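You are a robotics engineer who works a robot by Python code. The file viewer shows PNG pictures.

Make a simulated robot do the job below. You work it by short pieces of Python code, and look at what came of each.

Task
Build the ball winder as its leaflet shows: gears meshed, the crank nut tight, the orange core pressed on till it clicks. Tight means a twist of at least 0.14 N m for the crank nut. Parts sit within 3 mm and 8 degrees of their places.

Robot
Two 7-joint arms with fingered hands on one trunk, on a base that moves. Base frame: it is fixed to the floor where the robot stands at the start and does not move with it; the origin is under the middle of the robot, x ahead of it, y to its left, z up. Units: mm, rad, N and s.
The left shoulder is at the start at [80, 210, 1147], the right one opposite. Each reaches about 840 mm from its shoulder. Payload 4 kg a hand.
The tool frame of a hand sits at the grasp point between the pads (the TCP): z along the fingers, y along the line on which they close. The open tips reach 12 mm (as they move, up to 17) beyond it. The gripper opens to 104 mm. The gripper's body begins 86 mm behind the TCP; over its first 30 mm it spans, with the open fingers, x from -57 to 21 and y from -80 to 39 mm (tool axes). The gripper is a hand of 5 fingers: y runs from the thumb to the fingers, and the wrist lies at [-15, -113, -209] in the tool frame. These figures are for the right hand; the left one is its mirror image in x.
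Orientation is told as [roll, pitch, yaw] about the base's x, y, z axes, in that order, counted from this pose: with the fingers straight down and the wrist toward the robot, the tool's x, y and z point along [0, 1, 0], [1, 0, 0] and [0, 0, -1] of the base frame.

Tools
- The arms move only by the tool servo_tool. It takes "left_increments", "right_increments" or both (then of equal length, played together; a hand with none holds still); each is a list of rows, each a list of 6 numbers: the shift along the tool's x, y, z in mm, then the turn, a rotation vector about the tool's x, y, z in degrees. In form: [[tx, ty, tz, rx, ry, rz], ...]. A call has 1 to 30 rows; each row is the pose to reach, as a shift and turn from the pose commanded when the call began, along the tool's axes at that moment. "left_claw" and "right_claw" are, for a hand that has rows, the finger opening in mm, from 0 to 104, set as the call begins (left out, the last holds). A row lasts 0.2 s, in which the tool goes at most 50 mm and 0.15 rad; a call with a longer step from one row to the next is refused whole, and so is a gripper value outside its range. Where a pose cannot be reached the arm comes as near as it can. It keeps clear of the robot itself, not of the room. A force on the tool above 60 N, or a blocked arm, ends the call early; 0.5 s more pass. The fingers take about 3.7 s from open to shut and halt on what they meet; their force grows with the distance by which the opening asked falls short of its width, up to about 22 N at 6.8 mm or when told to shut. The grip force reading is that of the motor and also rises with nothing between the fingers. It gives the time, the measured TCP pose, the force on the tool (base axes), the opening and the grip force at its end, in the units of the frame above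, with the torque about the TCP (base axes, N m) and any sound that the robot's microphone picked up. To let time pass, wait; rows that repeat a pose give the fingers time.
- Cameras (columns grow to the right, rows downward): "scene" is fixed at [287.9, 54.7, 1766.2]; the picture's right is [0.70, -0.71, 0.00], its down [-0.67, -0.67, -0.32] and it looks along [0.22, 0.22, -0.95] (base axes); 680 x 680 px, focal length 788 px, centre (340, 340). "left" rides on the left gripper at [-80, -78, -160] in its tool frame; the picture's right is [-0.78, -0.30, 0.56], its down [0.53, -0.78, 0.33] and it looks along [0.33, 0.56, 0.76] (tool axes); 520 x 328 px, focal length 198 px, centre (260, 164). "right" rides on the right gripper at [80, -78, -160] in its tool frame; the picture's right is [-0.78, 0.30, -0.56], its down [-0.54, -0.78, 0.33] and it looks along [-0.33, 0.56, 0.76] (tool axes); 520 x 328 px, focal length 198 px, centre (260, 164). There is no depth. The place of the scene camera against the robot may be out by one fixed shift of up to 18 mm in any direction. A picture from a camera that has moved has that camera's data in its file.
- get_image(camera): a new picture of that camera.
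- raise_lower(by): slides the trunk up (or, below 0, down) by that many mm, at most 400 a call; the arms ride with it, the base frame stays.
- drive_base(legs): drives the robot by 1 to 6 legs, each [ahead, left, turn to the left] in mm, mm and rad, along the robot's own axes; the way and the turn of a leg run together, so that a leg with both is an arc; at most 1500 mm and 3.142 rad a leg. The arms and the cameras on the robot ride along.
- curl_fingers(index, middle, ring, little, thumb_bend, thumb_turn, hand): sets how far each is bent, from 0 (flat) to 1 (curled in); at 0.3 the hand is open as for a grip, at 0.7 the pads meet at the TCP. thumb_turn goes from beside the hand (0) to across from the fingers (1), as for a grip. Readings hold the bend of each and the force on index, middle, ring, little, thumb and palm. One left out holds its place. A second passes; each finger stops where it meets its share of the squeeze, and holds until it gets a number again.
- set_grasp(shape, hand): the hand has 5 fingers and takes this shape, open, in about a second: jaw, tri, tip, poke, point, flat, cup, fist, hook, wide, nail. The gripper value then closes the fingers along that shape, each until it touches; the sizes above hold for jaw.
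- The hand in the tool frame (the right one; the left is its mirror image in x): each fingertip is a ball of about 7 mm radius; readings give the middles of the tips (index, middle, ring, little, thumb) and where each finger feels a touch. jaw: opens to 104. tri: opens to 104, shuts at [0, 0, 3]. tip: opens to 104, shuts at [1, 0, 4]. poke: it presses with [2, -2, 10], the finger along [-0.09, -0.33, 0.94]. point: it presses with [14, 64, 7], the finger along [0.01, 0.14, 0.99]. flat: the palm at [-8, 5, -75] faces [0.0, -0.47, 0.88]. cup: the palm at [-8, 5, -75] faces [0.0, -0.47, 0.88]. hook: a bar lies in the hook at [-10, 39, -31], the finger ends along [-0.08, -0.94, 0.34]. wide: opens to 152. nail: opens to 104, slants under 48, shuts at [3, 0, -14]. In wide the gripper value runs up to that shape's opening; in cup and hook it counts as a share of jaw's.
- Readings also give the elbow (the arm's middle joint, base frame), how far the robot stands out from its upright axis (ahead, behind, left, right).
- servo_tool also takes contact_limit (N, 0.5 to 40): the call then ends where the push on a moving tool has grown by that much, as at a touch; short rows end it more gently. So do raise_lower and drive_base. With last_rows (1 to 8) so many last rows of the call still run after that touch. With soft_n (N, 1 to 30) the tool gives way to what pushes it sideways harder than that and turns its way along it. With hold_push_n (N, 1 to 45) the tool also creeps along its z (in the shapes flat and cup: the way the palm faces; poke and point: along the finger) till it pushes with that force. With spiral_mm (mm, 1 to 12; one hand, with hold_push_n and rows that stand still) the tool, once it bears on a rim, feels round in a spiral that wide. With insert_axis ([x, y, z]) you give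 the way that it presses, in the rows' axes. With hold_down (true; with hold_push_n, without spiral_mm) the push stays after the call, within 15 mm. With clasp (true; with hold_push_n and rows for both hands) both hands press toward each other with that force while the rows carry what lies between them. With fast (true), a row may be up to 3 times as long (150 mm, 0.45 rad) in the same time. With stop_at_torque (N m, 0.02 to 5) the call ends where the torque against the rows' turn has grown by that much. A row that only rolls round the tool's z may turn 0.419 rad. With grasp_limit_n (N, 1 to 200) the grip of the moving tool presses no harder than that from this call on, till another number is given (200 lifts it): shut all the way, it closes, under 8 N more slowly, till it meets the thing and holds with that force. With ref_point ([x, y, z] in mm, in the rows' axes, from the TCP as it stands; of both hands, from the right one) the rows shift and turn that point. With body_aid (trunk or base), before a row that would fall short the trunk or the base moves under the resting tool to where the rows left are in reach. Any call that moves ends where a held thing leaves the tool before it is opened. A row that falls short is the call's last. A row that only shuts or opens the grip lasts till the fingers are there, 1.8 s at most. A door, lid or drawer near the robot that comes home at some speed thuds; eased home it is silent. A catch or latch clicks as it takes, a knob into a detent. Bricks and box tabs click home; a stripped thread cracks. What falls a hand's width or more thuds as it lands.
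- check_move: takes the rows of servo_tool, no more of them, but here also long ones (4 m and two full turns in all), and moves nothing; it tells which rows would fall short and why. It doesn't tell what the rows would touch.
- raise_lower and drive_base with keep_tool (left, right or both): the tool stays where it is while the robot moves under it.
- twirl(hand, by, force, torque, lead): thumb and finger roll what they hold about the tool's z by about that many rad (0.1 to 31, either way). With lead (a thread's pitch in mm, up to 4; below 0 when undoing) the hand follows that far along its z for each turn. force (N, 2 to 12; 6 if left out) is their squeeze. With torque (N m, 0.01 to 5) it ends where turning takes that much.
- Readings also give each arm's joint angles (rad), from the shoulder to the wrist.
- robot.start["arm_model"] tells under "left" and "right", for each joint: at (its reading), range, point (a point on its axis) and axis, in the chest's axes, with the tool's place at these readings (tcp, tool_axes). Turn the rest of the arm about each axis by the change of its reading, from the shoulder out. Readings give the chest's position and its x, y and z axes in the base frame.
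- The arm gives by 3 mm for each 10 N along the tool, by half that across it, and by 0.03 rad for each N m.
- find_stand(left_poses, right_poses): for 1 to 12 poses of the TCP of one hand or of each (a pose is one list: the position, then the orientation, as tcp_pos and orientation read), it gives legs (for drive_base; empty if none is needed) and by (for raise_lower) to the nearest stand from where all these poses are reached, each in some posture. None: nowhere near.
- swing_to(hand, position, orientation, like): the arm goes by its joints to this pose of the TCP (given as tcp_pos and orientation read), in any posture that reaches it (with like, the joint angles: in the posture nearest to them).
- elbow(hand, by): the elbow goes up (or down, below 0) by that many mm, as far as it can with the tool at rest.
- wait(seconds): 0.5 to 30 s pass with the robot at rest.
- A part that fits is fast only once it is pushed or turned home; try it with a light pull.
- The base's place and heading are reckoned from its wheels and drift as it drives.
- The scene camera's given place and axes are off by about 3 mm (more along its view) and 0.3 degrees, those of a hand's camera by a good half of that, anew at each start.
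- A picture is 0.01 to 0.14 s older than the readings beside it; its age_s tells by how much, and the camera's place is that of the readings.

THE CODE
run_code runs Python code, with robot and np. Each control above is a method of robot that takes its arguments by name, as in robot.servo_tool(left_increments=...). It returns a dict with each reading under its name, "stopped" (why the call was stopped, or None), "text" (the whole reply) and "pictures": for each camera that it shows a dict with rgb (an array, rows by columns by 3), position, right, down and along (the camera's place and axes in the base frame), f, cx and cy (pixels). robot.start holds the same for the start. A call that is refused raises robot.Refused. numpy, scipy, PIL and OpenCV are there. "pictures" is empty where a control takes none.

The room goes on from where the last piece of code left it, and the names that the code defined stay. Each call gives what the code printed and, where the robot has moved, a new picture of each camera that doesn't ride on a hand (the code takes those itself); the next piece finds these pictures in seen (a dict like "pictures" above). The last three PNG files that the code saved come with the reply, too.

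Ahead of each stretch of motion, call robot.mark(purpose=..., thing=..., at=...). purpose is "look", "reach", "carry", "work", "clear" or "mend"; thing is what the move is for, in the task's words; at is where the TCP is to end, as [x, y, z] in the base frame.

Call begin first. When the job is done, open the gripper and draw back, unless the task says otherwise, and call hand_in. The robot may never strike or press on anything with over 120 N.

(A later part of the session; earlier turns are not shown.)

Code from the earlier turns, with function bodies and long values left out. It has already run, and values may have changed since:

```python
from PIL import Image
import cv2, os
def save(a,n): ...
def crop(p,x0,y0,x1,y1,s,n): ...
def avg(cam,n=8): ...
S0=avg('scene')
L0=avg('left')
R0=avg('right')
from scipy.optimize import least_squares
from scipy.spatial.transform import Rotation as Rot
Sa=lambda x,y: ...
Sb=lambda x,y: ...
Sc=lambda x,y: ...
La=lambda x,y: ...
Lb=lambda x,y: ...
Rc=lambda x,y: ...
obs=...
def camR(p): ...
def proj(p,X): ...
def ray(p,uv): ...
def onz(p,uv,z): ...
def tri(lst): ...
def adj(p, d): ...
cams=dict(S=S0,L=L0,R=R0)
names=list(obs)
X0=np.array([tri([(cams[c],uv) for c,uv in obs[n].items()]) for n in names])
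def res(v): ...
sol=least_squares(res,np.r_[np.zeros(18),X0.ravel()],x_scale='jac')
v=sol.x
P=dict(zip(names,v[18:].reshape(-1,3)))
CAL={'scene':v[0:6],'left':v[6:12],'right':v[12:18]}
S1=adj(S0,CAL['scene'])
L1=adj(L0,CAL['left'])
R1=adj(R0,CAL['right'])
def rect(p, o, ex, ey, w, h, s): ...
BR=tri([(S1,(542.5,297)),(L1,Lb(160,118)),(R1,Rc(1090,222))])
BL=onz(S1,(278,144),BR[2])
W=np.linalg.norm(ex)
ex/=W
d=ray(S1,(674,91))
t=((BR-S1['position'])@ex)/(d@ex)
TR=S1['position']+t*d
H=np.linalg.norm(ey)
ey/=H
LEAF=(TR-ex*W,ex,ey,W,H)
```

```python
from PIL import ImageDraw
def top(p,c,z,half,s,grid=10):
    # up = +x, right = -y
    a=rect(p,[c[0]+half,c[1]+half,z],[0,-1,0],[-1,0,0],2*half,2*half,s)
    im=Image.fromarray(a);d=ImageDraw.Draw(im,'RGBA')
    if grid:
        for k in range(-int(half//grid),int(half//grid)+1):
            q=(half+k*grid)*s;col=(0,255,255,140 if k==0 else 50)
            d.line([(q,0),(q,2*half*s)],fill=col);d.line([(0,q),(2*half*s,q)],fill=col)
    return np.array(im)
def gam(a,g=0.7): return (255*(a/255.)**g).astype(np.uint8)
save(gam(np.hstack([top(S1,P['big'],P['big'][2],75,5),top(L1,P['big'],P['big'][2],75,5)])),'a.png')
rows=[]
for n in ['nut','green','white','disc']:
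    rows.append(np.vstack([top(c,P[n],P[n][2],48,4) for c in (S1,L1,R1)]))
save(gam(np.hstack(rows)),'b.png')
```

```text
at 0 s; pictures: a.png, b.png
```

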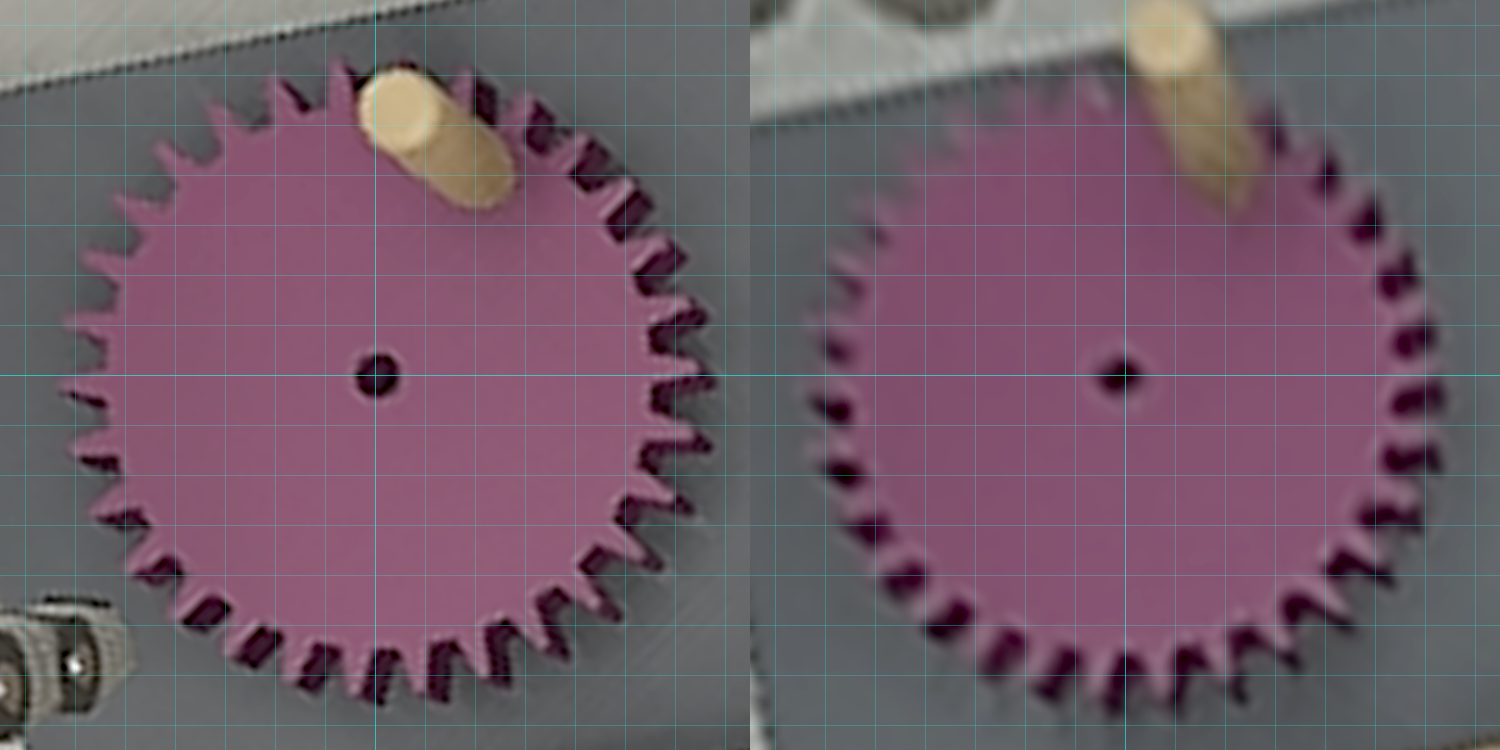

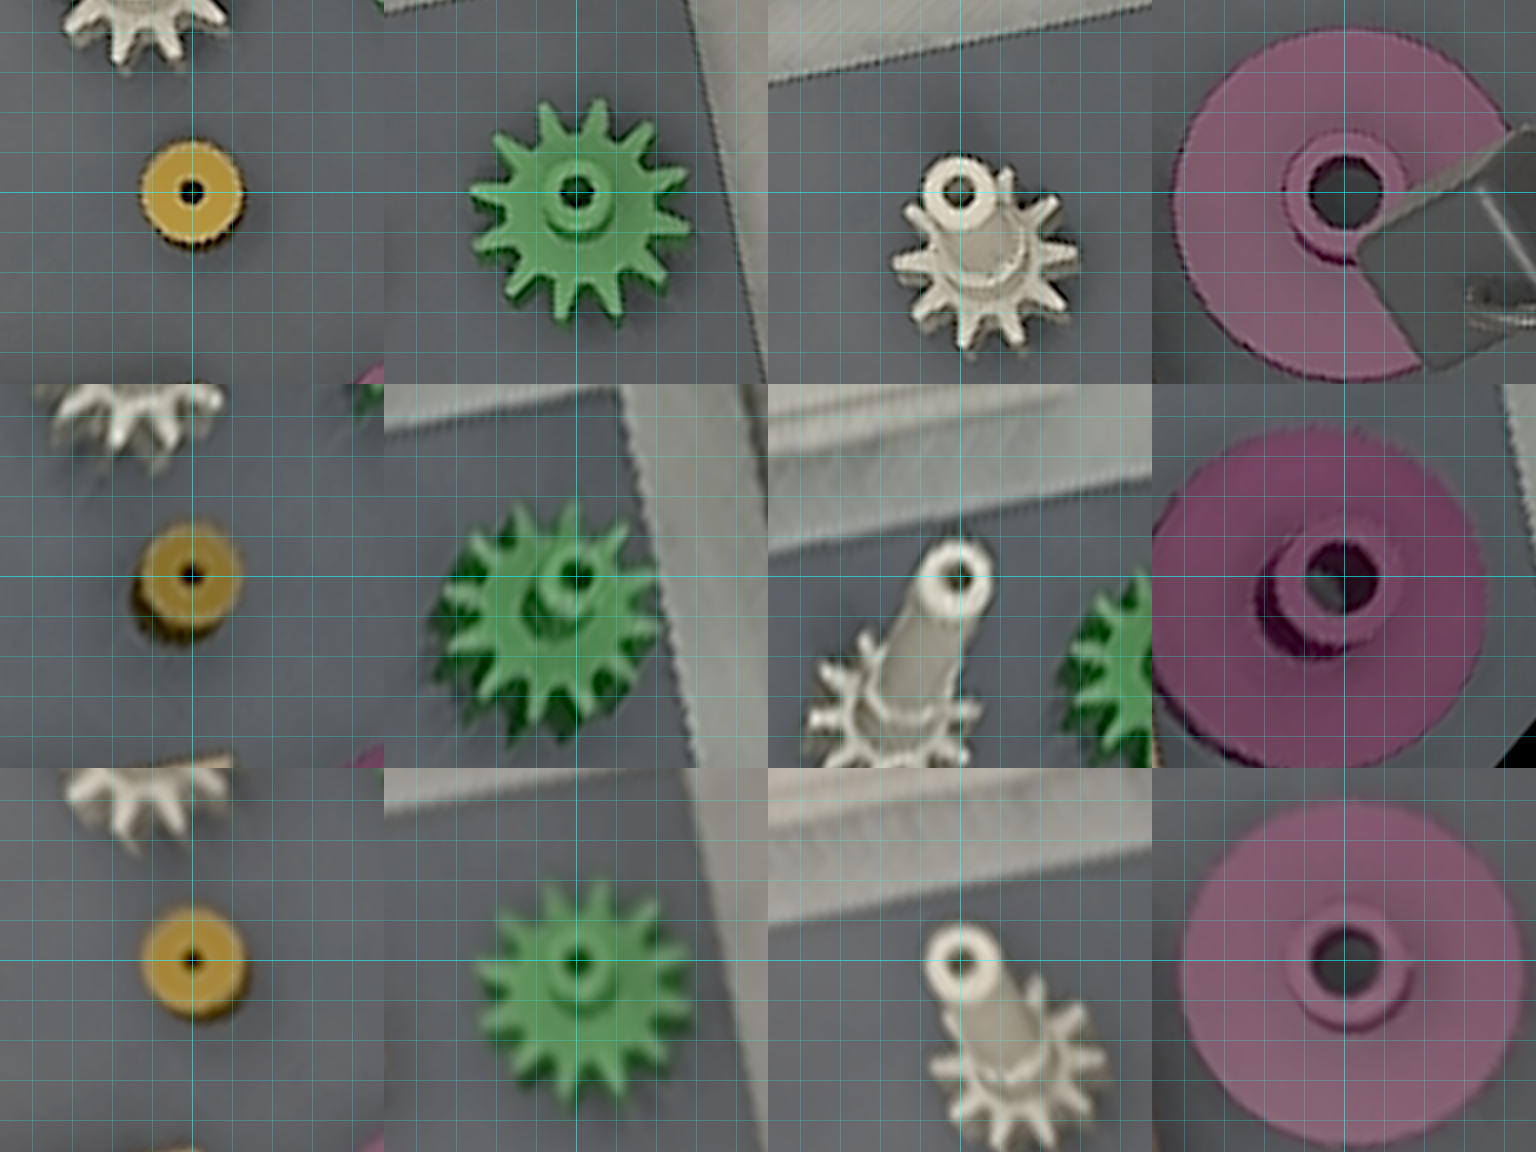

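```python
from scipy.spatial.transform import Slerp
from scipy.interpolate import PchipInterpolator
RD=np.array([[0,1,0],[1,0,0],[0,0,-1.]]).T
def ori2R(o): return Rot.from_euler('xyz',o).as_matrix()@RD
def R2ori(R): return Rot.from_matrix(R@RD.T).as_euler('xyz')
def Y(yaw,roll=0,pitch=0): return ori2R(np.radians([roll,pitch,yaw]))
ST=dict(robot.start)
def upd(r):
    for k,v in r.items():
        if k not in('pictures',): ST[k]=v
    return r
def pose(h): return np.array(ST[h+'_tcp_pos'],float),ori2R(ST[h+'_orientation'])
def row(h,p,R,frm=None):
    p0,R0_=frm or pose(h)
    return list(map(float,np.r_[R0_.T@(np.asarray(p,float)-p0),np.degrees(Rot.from_matrix(R0_.T@R).as_rotvec())]))
def path(h,wps,v=40,w=0.13,n=None,ease=True):
    p0,R0_=pose(h)
    ps=[p0]+[np.asarray(a,float) for a,b in wps];Rs=[R0_]
    for a,b in wps: Rs.append(Rs[-1] if b is None else b)
    d=[max(np.linalg.norm(ps[i+1]-ps[i])/v,Rot.from_matrix(Rs[i].T@Rs[i+1]).magnitude()/w,1e-3) for i in range(len(wps))]
    T=np.r_[0,np.cumsum(d)];f=PchipInterpolator(T,np.array(ps));sl=Slerp(T,Rot.from_matrix(np.array(Rs)))
    N=n or max(1,int(np.ceil(T[-1]))+(1 if ease and T[-1]>1 else 0))
    while True:
        s=np.ones(N)
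        if ease and N>2: s[0]=.55;s[-1]=.45
        t=np.minimum(np.cumsum(s)/s.sum()*T[-1],T[-1])
        pp=f(t);RR=sl(t).as_matrix()
        dp=np.linalg.norm(np.diff(np.vstack([p0,pp]),axis=0),axis=1).max()
        al=np.concatenate([[R0_],RR]);dr=max(Rot.from_matrix(al[i].T@al[i+1]).magnitude() for i in range(N))
        if (dp<49 and dr<0.147) or n: break
        N+=1
    return [row(h,a,b) for a,b in zip(pp,RR)]
def show(h,r=None):
    print('t',ST['t'],'stopped:',ST['stopped'])
    print(h,'pos',ST[h+'_tcp_pos'],'ori',np.degrees(ST[h+'_orientation']),'F',ST[h+'_force'],'M',ST[h+'_moment'],'w',ST[h+'_width'],'g',ST[h+'_grasp_force'])
    print(' ff',ST[h+'_finger forces'],'tips',ST[h+'_fingertips'],'q',ST[h+'_joint angles'])
    if r is not None:
        for l in r['text'].split('\n'):
            if l.split(':')[0] not in robot.start: print(' >',l)
def servo(h,rows,claw=None,quiet=False,**kw):
    a={h+'_increments':rows}
    if claw is not None: a[h+'_claw']=claw
    r=upd(robot.servo_tool(**a,**kw))
    if not quiet: show(h,r)
    return r
def go(h,wps,claw=None,v=40,w=0.13,n=None,**kw):
    return servo(h,path(h,wps,v,w,n),claw,**kw)
def chk(h,wps):
    r=robot.check_move(**{h+'_increments':[row(h,a,b) for a,b in wps]});print(r['text'])
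def pic(c,n=4): return adj(avg(c,n),CAL[c])
AM=robot.start['arm_model']
def fk(h,q,full=False):
    m=AM[h];R=np.eye(3);t=np.zeros(3);pts=[]
    for i in range(7):
        a=np.array(m['axis'][i]);a/=np.linalg.norm(a);p=np.array(m['point'][i]);pts.append(R@p+t)
        Ri=Rot.from_rotvec(a*(q[i]-m['at'][i])).as_matrix()
        t=R@(p-Ri@p)+t;R=R@Ri
    o=(R@np.array(m['tcp'])+t,R@np.array(m['tool_axes']).T)
    return o+(np.array(pts),) if full else o
def ik(h,p,R,q0=None,chest=None,hd=None,reg=0.5):
    c=np.array(ST['chest position'] if chest is None else chest,float)
    C=np.array(ST['chest axes']).T if hd is None else Rot.from_euler('z',hd).as_matrix()
    p=C.T@(np.asarray(p,float)-c);R=C.T@R;rg=np.array(AM[h]['range'])
    q0=np.clip(ST[h+'_joint angles'] if q0 is None else q0,rg[:,0]+.02,rg[:,1]-.02)
    def f(q):
        a,b=fk(h,q);m=np.minimum(q-rg[:,0],rg[:,1]-q)
        return np.r_[a-p,200*Rot.from_matrix(b@R.T).as_rotvec(),reg*(q-q0),3*np.maximum(0,.4-m)]
    s=least_squares(f,q0,bounds=(rg[:,0],rg[:,1]));return s.x,np.linalg.norm(s.fun[:6])
for dz in (0,100,200):
    c=np.array(ST['chest position'])+[0,0,dz];q=None;print('dz',dz)
    for p,yw in [((571,472,815),55),((500,430,880),-10),((448,392,840),-86),((590,175,815),-40),((448,392,855),-60),((448,392,855),-100),((660,111,825),-20),((633,317,950),0),((474,264,990),0)]:
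        q,e=ik('left',p,Y(yw),q,c);print(p,yw,q,round(e,1))
chk('left',[((571,472,900),Y(55)),((571,472,815),Y(55)),((571,472,880),Y(55)),((500,430,880),Y(-15)),((448,392,880),Y(-86)),((448,392,840),Y(-86))])
```

```text
dz 0
(571, 472, 815) 55 [ 0.9   0.87 -0.92  1.23  0.16 -1.4   0.92] 0.0
(500, 430, 880) -10 [ 1.22  0.83 -0.83  1.53  0.91 -1.46 -0.37] 0.0
(448, 392, 840) -86 [ 1.21  1.16 -1.29  1.12  1.73 -1.67 -1.62] 0.0
(590, 175, 815) -40 [ 0.74  0.97 -1.21  1.3   1.09 -1.09 -0.33] 0.0
(448, 392, 855) -60 [ 1.32  0.98 -1.08  1.36  1.47 -1.61 -1.17] 0.0
(448, 392, 855) -100 [ 1.14  1.36 -1.54  1.02  2.   -1.68 -1.85] 0.0
(660, 111, 825) -20 [ 0.44  1.15 -1.31  1.08  0.91 -0.96  0.29] 0.0
(633, 317, 950) 0 [ 0.85  1.32 -1.17  1.28  1.   -1.25  0.33] 0.0
(474, 264, 990) 0 [ 1.13  1.29 -1.15  1.99  1.03 -1.57  0.66] 0.0
dz 100
(571, 472, 815) 55 [ 0.86  0.74 -0.94  1.03  0.05 -1.14  0.99] 0.0
(500, 430, 880) -10 [ 1.29  0.67 -0.96  1.41  0.85 -1.23 -0.51] 0.0
(448, 392, 840) -86 [ 1.13  0.93 -1.14  0.94  1.45 -1.64 -1.81] 0.0
(590, 175, 815) -40 [ 0.64  0.73 -1.03  1.11  0.94 -0.98 -0.57] 0.0
(448, 392, 855) -60 [ 1.26  0.74 -0.97  1.21  1.23 -1.56 -1.39] 0.0
(448, 392, 855) -100 [ 1.07  1.09 -1.37  0.86  1.67 -1.67 -1.99] 0.0
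(660, 111, 825) -20 [ 0.32  0.9  -1.07  0.88  0.7  -0.82  0.1 ] 0.0
(633, 317, 950) 0 [ 0.78  0.97 -0.98  1.24  0.68 -1.19  0.17] 0.0
(474, 264, 990) 0 [ 1.1   0.72 -1.11  1.99  0.56 -1.58  0.34] 0.0
dz 200
(571, 472, 815) 55 [ 0.74  0.73 -0.96  0.67 -0.   -0.83  1.13] 0.0
(500, 430, 880) -10 [ 1.29  0.58 -1.04  1.18  0.88 -0.97 -0.67] 0.0
(448, 392, 840) -86 [ 0.95  0.82 -0.96  0.59  1.28 -1.51 -2.07] 0.0
(590, 175, 815) -40 [ 0.47  0.65 -0.85  0.76  1.   -0.77 -0.87] 0.0
(448, 392, 855) -60 [ 1.14  0.63 -0.84  0.94  1.11 -1.42 -1.64] 0.0
(448, 392, 855) -100 [ 0.86  0.9  -0.95  0.5   1.26 -1.63 -2.25] 0.0
(660, 111, 825) -20 [ 0.09  0.81 -0.72  0.47  0.66 -0.56 -0.19] 0.0
(633, 317, 950) 0 [ 0.6   0.7  -0.62  1.08  0.43 -1.04 -0.07] 0.0
(474, 264, 990) 0 [ 0.76  0.19 -0.58  1.87  0.2  -1.39 -0.12] 0.0
every row is in reach
left fingertips at the last pose, as now bent (base frame): [[446.0, 333.0, 838.0], [463.0, 334.0, 837.0], [480.0, 334.0, 841.0], [494.0, 338.0, 860.0], [443.0, 451.0, 839.0]]
at 0 s; pictures: scene
```

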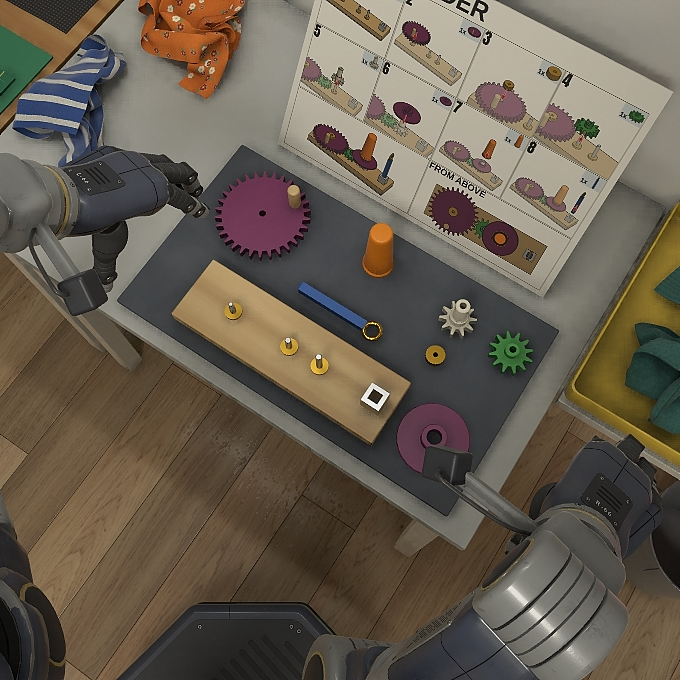

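```python
robot.mark(purpose='reach',thing='crank gear',at=[571,472,812])
r=upd(robot.set_grasp(shape='wide',hand='left'));show('left',r)
go('left',[((545,463,930),Y(72)),((571,472,858),Y(86))],claw=140)
LA=pic('left');crop(LA,0,0,520,328,2,'a.png')
save(gam(top(LA,P['big'],822,90,5)),'b.png')
```

```text
t 0.9 stopped: None
left pos [398.9, 412.9, 1069.2] ori [-0.11  0.17 -0.06] F [0.1, 0.2, 0.5] M [0.0, 0.02, 0.01] w 150.1 g 0.1
 ff [0.0, 0.1, 0.0, 0.1, 0.0, 0.1] tips [[-5.9, 82.7, -13.1], [10.5, 82.2, -12.2], [27.7, 78.8, -12.7], [45.2, 75.8, -34.3], [0.1, -83.1, -14.4]] q [1.257, 1.164, -0.504, 1.864, 1.138, -2.014, 0.089]
t 4.7 stopped: None
left pos [572.0, 472.5, 859.4] ori [ 0.06 -0.11 86.06] F [0.4, 0.7, 0.1] M [0.0, -0.03, -0.03] w 140.3 g 0.0
 ff [0.0, 0.1, 0.0, 0.1, 0.0, 0.0] tips [[-6.0, 77.8, -9.5], [11.6, 76.6, -7.7], [28.5, 77.6, -11.7], [44.3, 73.2, -33.0], [0.0, -78.4, -9.2]] q [0.798, 1.152, -1.134, 1.077, 0.335, -1.731, 1.539]
 > left joints allow a turn about the tool's z of: [2.618, -0.873]
at 5 s; pictures: scene, a.png, b.png
```

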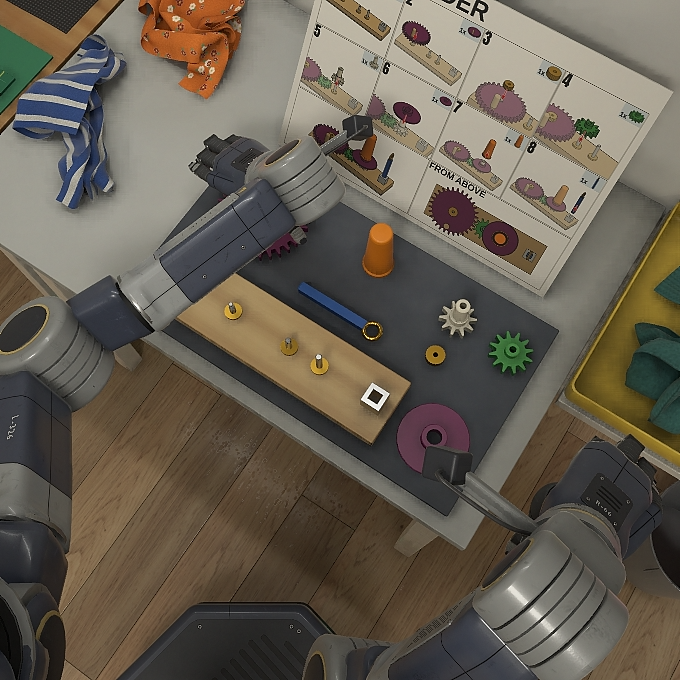

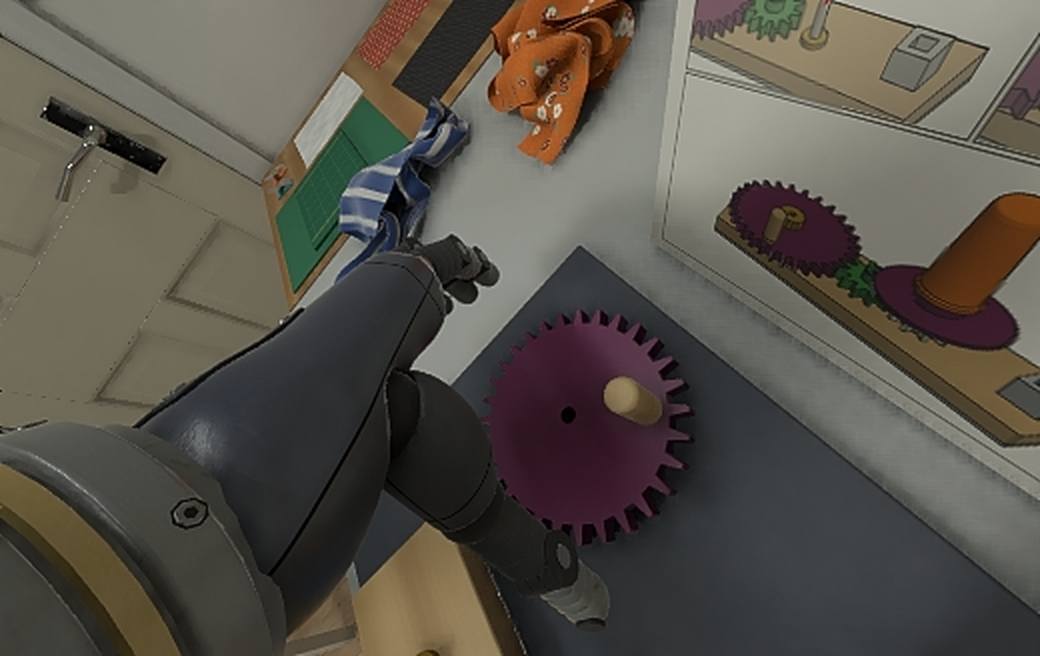

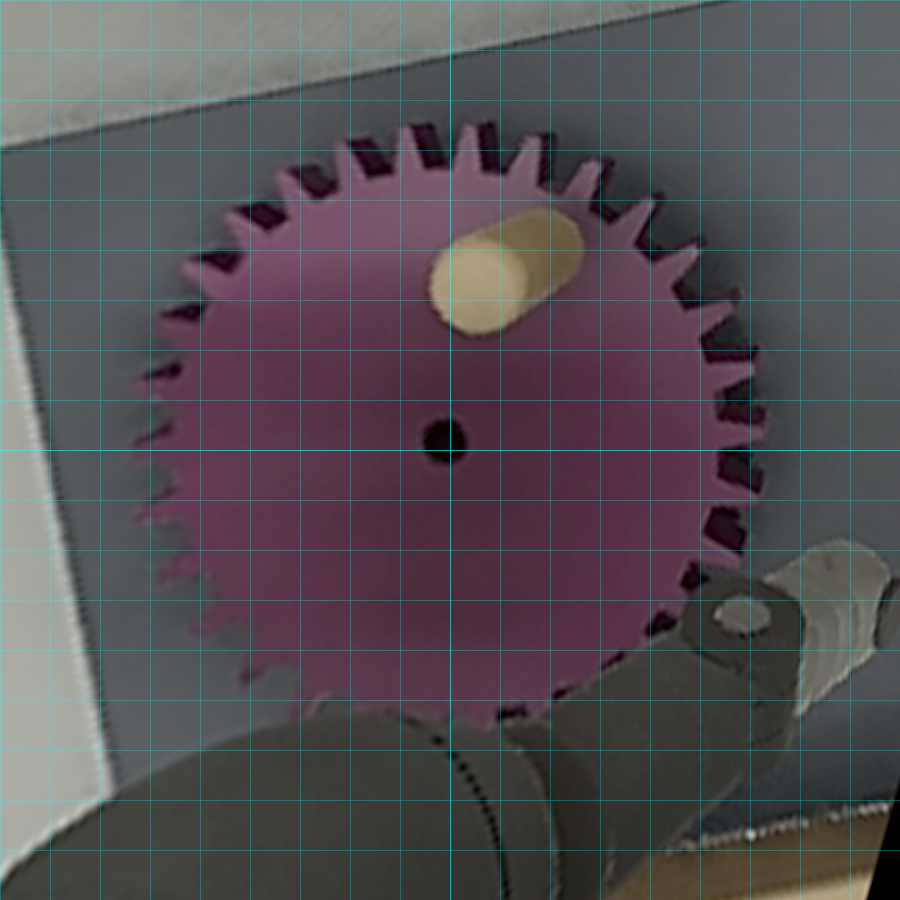

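```python
def topuv(p,c,z,half,s,x,y): return proj(p,[c[0]+half-y/s,c[1]+half-x/s,z])
uvh=topuv(LA,P['big'],822,90,5,444.5,441);uvk=topuv(LA,P['big'],822,90,5,479,286)
print(tri([(LA,uvh),(L1,obs['big']['L'])]),tri([(LA,uvh),(S1,obs['big']['S'])]))
print(tri([(LA,uvk),(L1,obs['handle']['L'])]),tri([(LA,uvk),(S1,obs['handle']['S'])]))
print(tri([(LA,(290,122.8)),(L1,La(27,578))]),tri([(LA,(290,122.8)),(S1,(244,145))]))
def overlay(p,curves,box,s,n=None,g=.7):
    x0,y0,x1,y1=box
    im=Image.fromarray(gam(p['rgb'],g)).crop(box).resize(((x1-x0)*s,(y1-y0)*s),Image.BICUBIC);d=ImageDraw.Draw(im)
    cols=['cyan','yellow','lime','red','white','magenta']
    for i,c in enumerate(curves):
        uv=(proj(p,c)-[x0,y0])*s;d.line([tuple(x) for x in uv],fill=cols[i%6])
    if n: im.save(n)
    return np.array(im)
def circ(c,r,z=None,n=60,R=np.eye(3)):
    t=np.linspace(0,2*np.pi,n+1);c=np.array([c[0],c[1],c[2] if z is None else z],float)
    return c+np.c_[r*np.cos(t),r*np.sin(t),0*t]@R.T
def gear(c,z,N,ph,ro,rr,wt=.9,wr=3.0):
    o=[]
    for k in range(N+1):
        a=np.radians(ph+360*k/N);e=np.array([np.cos(a),np.sin(a)]);t=np.array([-e[1],e[0]])
        for r,w in((rr,-wr),(ro,-wt),(ro,wt),(rr,wr)): o.append(np.r_[np.array(c[:2])+r*e+w*t,z])
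    return np.array(o)
c=onz(LA,uvh,821.5);print(c)
overlay(LA,[gear(c,821.5,30,-3,64,54.5),gear(c,809.5,30,-3,64,54.5)],(230,145,360,280),8,'a.png')
crop(LA,345,80,520,230,6,'b.png')
```

```text
[572.65 473.21 821.51] [572.04 473.56 819.69]
[611.7  451.68 858.94] [611.68 451.62 858.51]
[629.49 578.8  805.18] [629.57 573.2  810.77]
[572.66 473.12 821.5 ]
at 5 s; pictures: a.png, b.png
```

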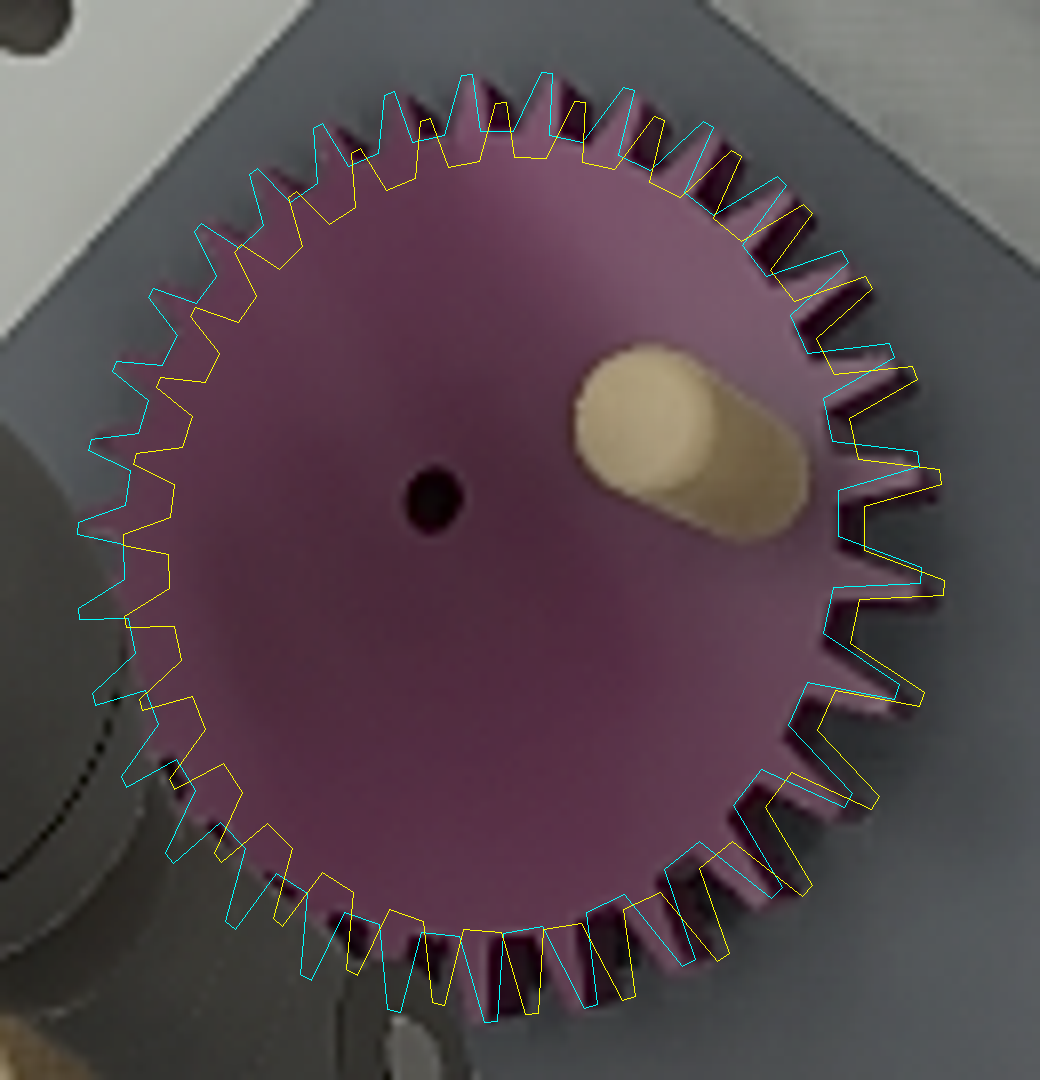

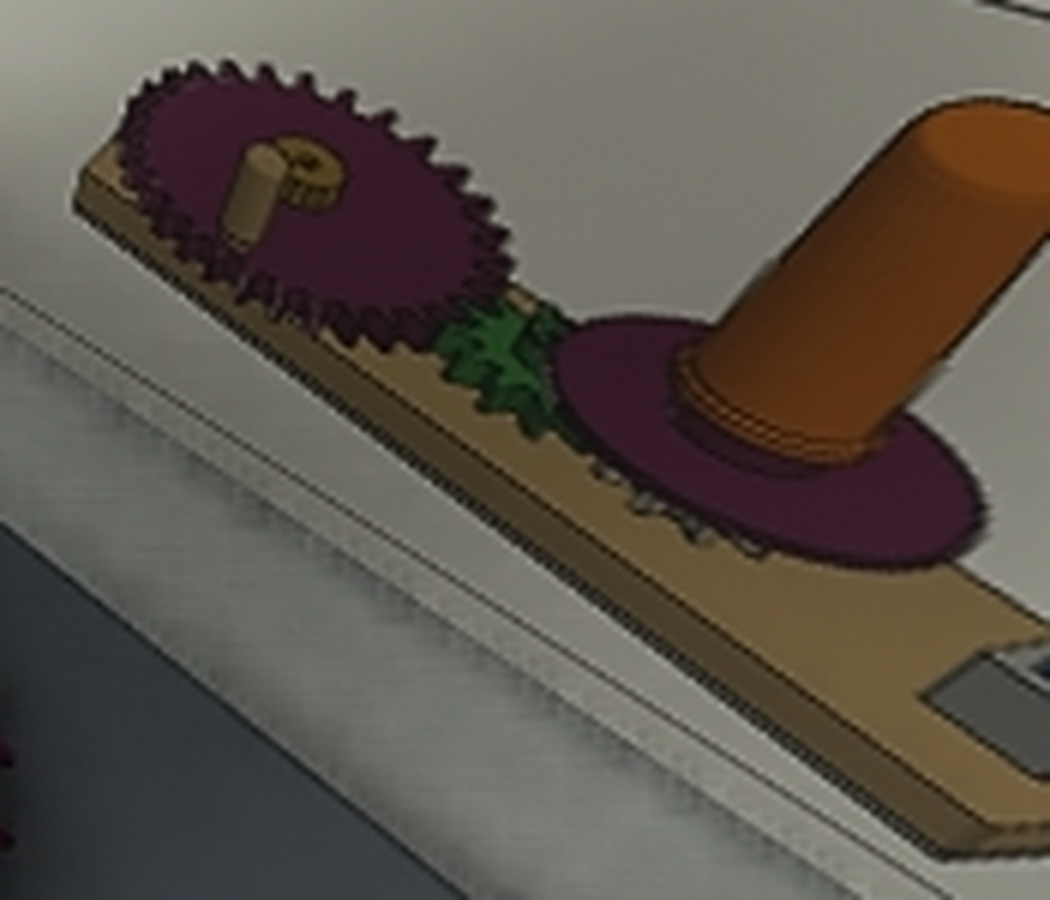

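```python
def side(p,h,x,ps=None,half=110,s=4):
    p0,R=ps or pose(h)
    a=rect(p,p0+R@np.array([x,-half,-110]),R[:,1],R[:,2],2*half,150,s)
    im=Image.fromarray(gam(a,.55));d=ImageDraw.Draw(im,'RGBA')
    for k in range(0,2*half+1,10): d.line([(k*s,0),(k*s,150*s)],fill=(0,255,255,140 if k==half else 40))
    for k in range(0,151,10): d.line([(0,k*s),(2*half*s,k*s)],fill=(0,255,255,140 if k==110 else 40))
    return np.array(im)
ps0=(np.array(robot.start['left_tcp_pos']),ori2R(robot.start['left_orientation']))
save(np.vstack([side(LA,'left',-4),side(L1,'left',-4,ps0)]),'a.png')
RA=pic('right');crop(RA,0,0,260,164,4,'b.png');print(ST['left_bend'])
```

```text
[0.19, 0.2, 0.17, 0.07, 0.0, 1.0]
at 5 s; pictures: a.png, b.png
```

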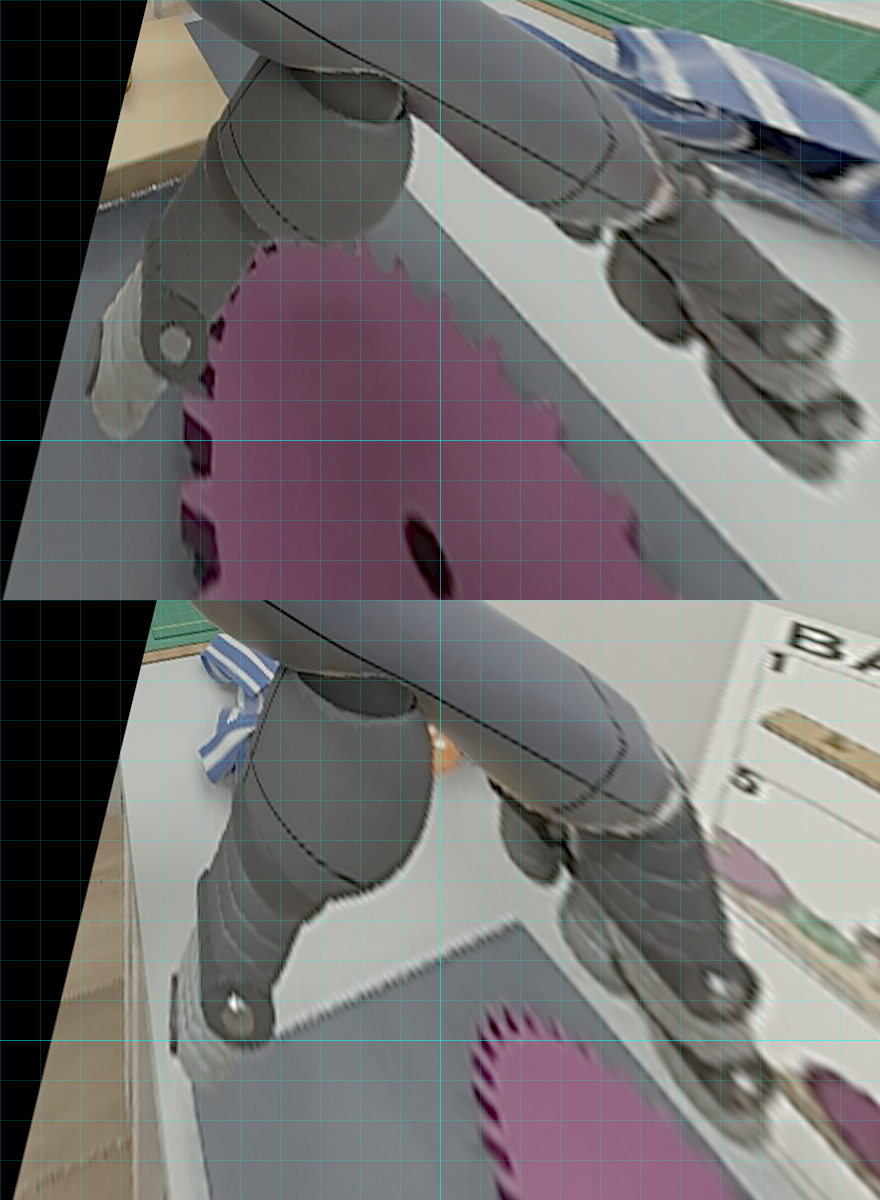

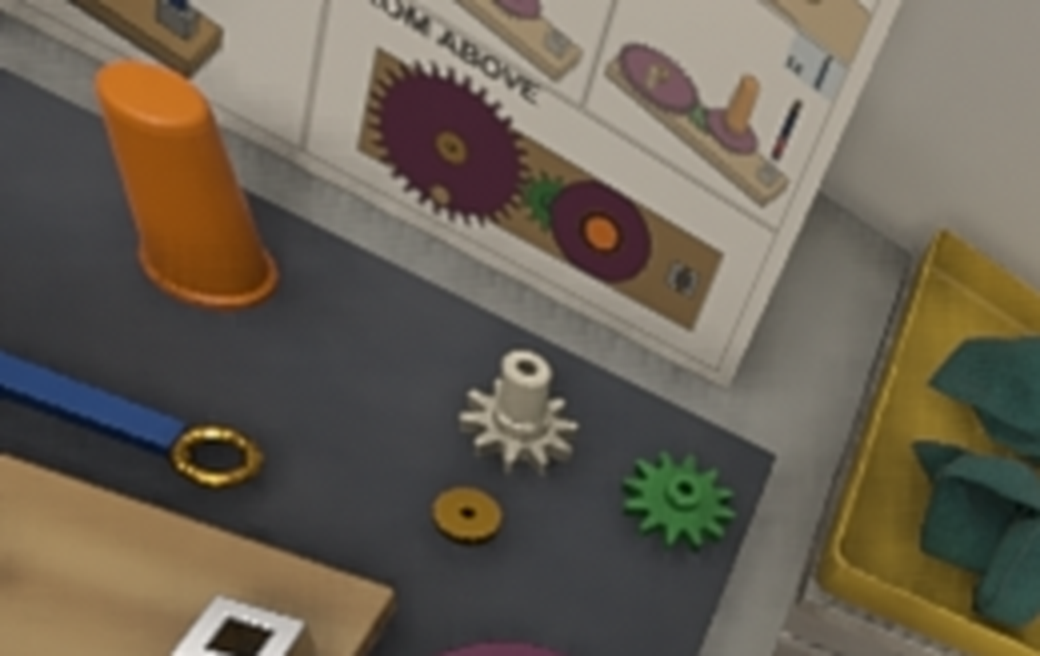

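```python
go('left',[((572.3,473.2,813.0),Y(86.2))],v=20)
def still(n): return [[0.]*6]*n
servo('left',still(2),claw=105,grasp_limit_n=14)
LB=pic('left');crop(LB,180,120,360,328,5,'a.png')
```

```text
t 6.0 stopped: None
left pos [571.3, 473.5, 813.0] ori [-0.11  0.11 86.06] F [-0.2, 0.5, -0.4] M [0.02, 0.03, 0.0] w 140.3 g 0.1
 ff [0.0, 0.1, 0.1, 0.0, 0.0, 0.1] tips [[-6.0, 77.8, -9.5], [11.6, 76.6, -7.7], [28.5, 77.6, -11.7], [44.3, 73.2, -33.0], [0.0, -78.4, -9.2]] q [0.794, 1.087, -1.178, 1.019, 0.314, -1.63, 1.581]
 > left joints allow a turn about the tool's z of: [2.618, -0.873]
t 7.7 stopped: None
left pos [570.4, 474.4, 819.4] ori [-0.46  0.11 86.17] F [-1.3, 1.8, 9.3] M [-0.13, 0.0, 0.0] w 109.6 g 14.1
 ff [12.2, 4.8, 2.4, 0.0, 21.1, 0.1] tips [[-5.8, 64.6, 1.5], [14.0, 59.8, 3.7], [26.9, 53.5, -0.3], [42.6, 51.7, -16.1], [0.1, -65.7, -3.0]] q [0.796, 1.094, -1.171, 1.023, 0.314, -1.635, 1.578]
 > left_mean force: [-0.8, 1.63, 4.31]
 > left_touch: [[-5.5, 58.0, -1.7], [8.0, 58.1, 3.8], [29.1, 51.3, 1.0], -, [-1.6, -65.0, 0.5]]
 > right_mean force: [0.0, 0.0, 0.01]
 > left joints allow a turn about the tool's z of: [2.618, -0.873]
at 8 s; pictures: scene, a.png
```

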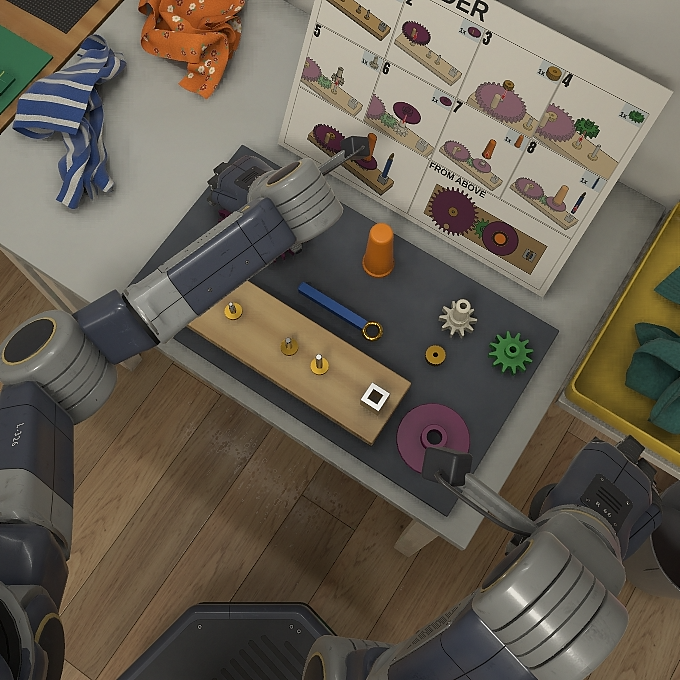

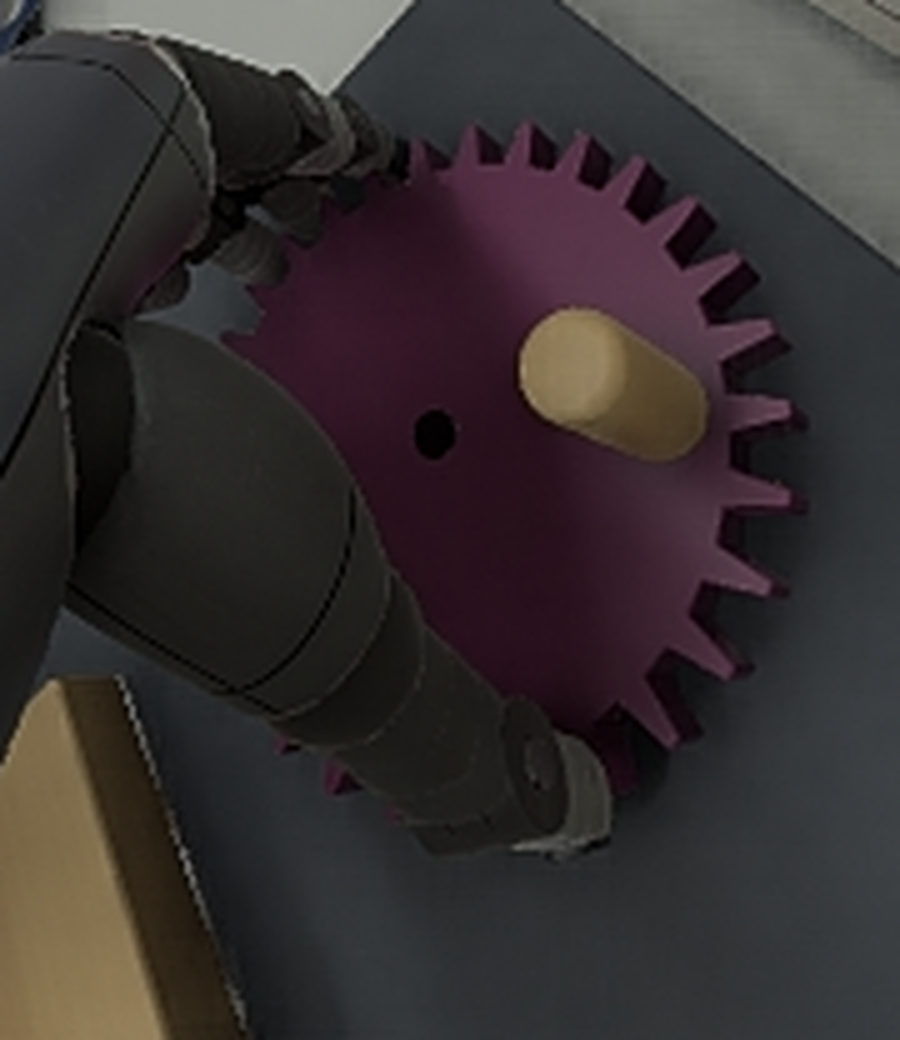

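```python
from scipy.ndimage import map_coordinates, gaussian_filter
from scipy.optimize import minimize
def tips(h):
    p0,R=pose(h);return p0+np.array(ST[h+'_fingertips'])@R.T
print(tips('left'))
c=onz(LB,(180+434/5,120+434/5),820.5);print(c)
overlay(LB,[gear(c,820.5,30,-3.7,64,54.5),gear(c,808.5,30,-3.7,64,54.5)]+[circ(t,7) for t in tips('left')],(200,130,360,305),7,'a.png')
```

```text
[[580.51 538.46 817.82]
 [560.45 534.99 815.47]
 [547.13 529.58 819.38]
 [531.22 528.87 835.06]
 [565.89 408.86 822.53]]
[572.38 468.53 820.5 ]
at 8 s; pictures: a.png
```

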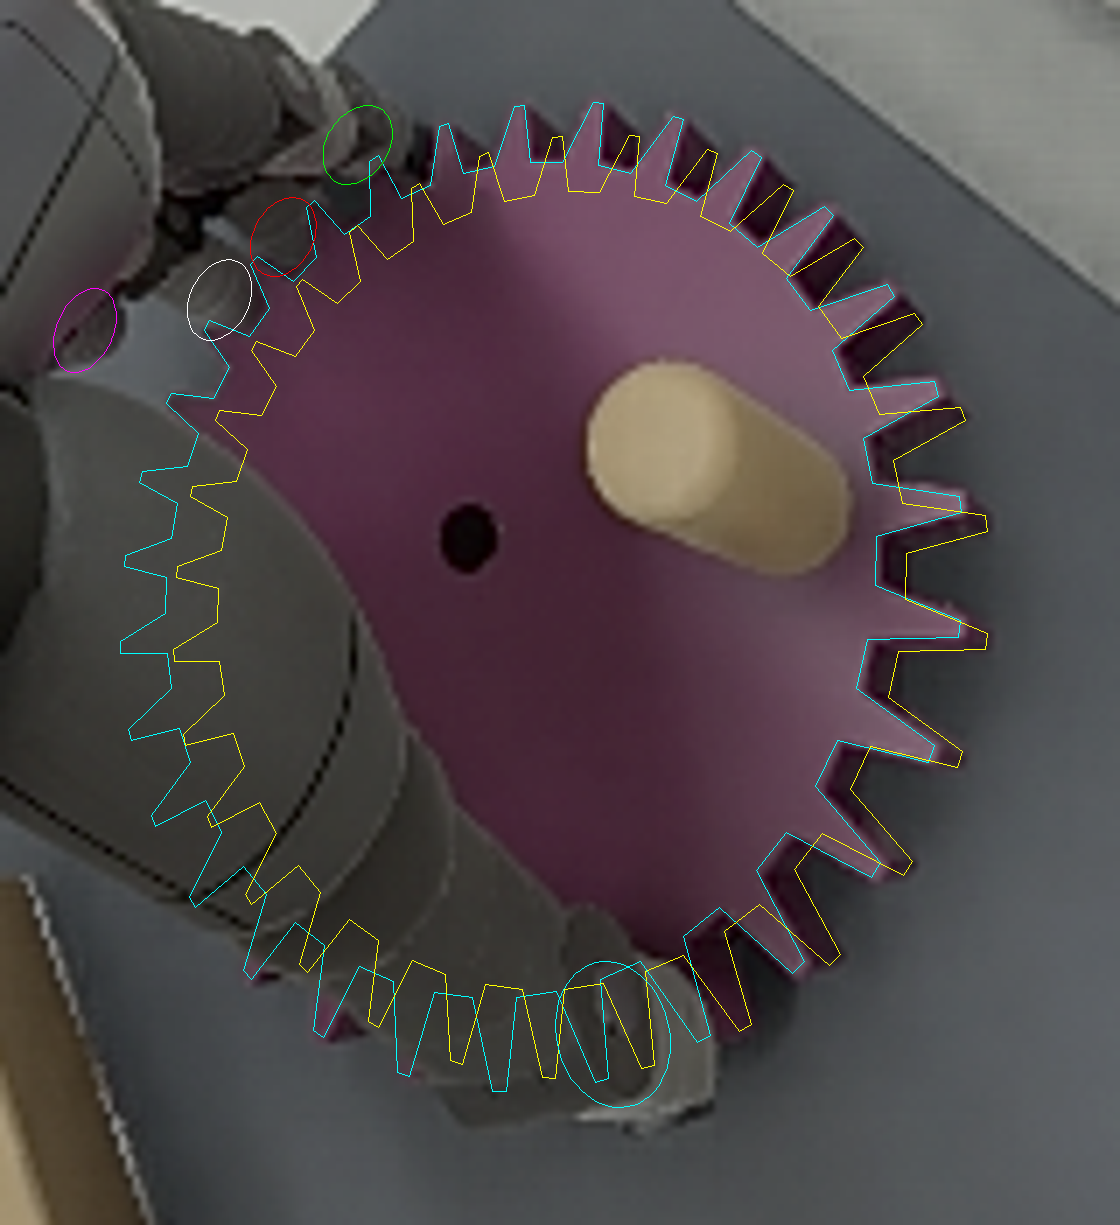

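```python
print(fk('left',[0.796, 1.094, -1.171, 1.023, 0.314, -1.635, 1.578])[0]-fk('left',[0.794, 1.087, -1.178, 1.019, 0.314, -1.63, 1.581])[0],ST['chest position'],ST['right_tcp_pos'],ST['left_bend'])
save(np.vstack([side(LB,'left',0),side(LA,'left',0,(np.array([572.0, 472.5, 859.4]),Y(86.06)))]),'a.png')
overlay(LB,[circ(tips('left')[4],1)],(250,240,340,305),12,'b.png',g=.5)
SB=pic('scene');overlay(SB,[circ(tips('left')[4],7)],(240,200,340,280),10,'c.png')
```

```text
[1.02 1.81 5.39] [2.0, 0.3, 1145.6] [492.5, -20.9, 1059.5] [0.26, 0.29, 0.34, 0.36, 0.17, 0.97]
at 8 s; pictures: a.png, b.png, c.png
```

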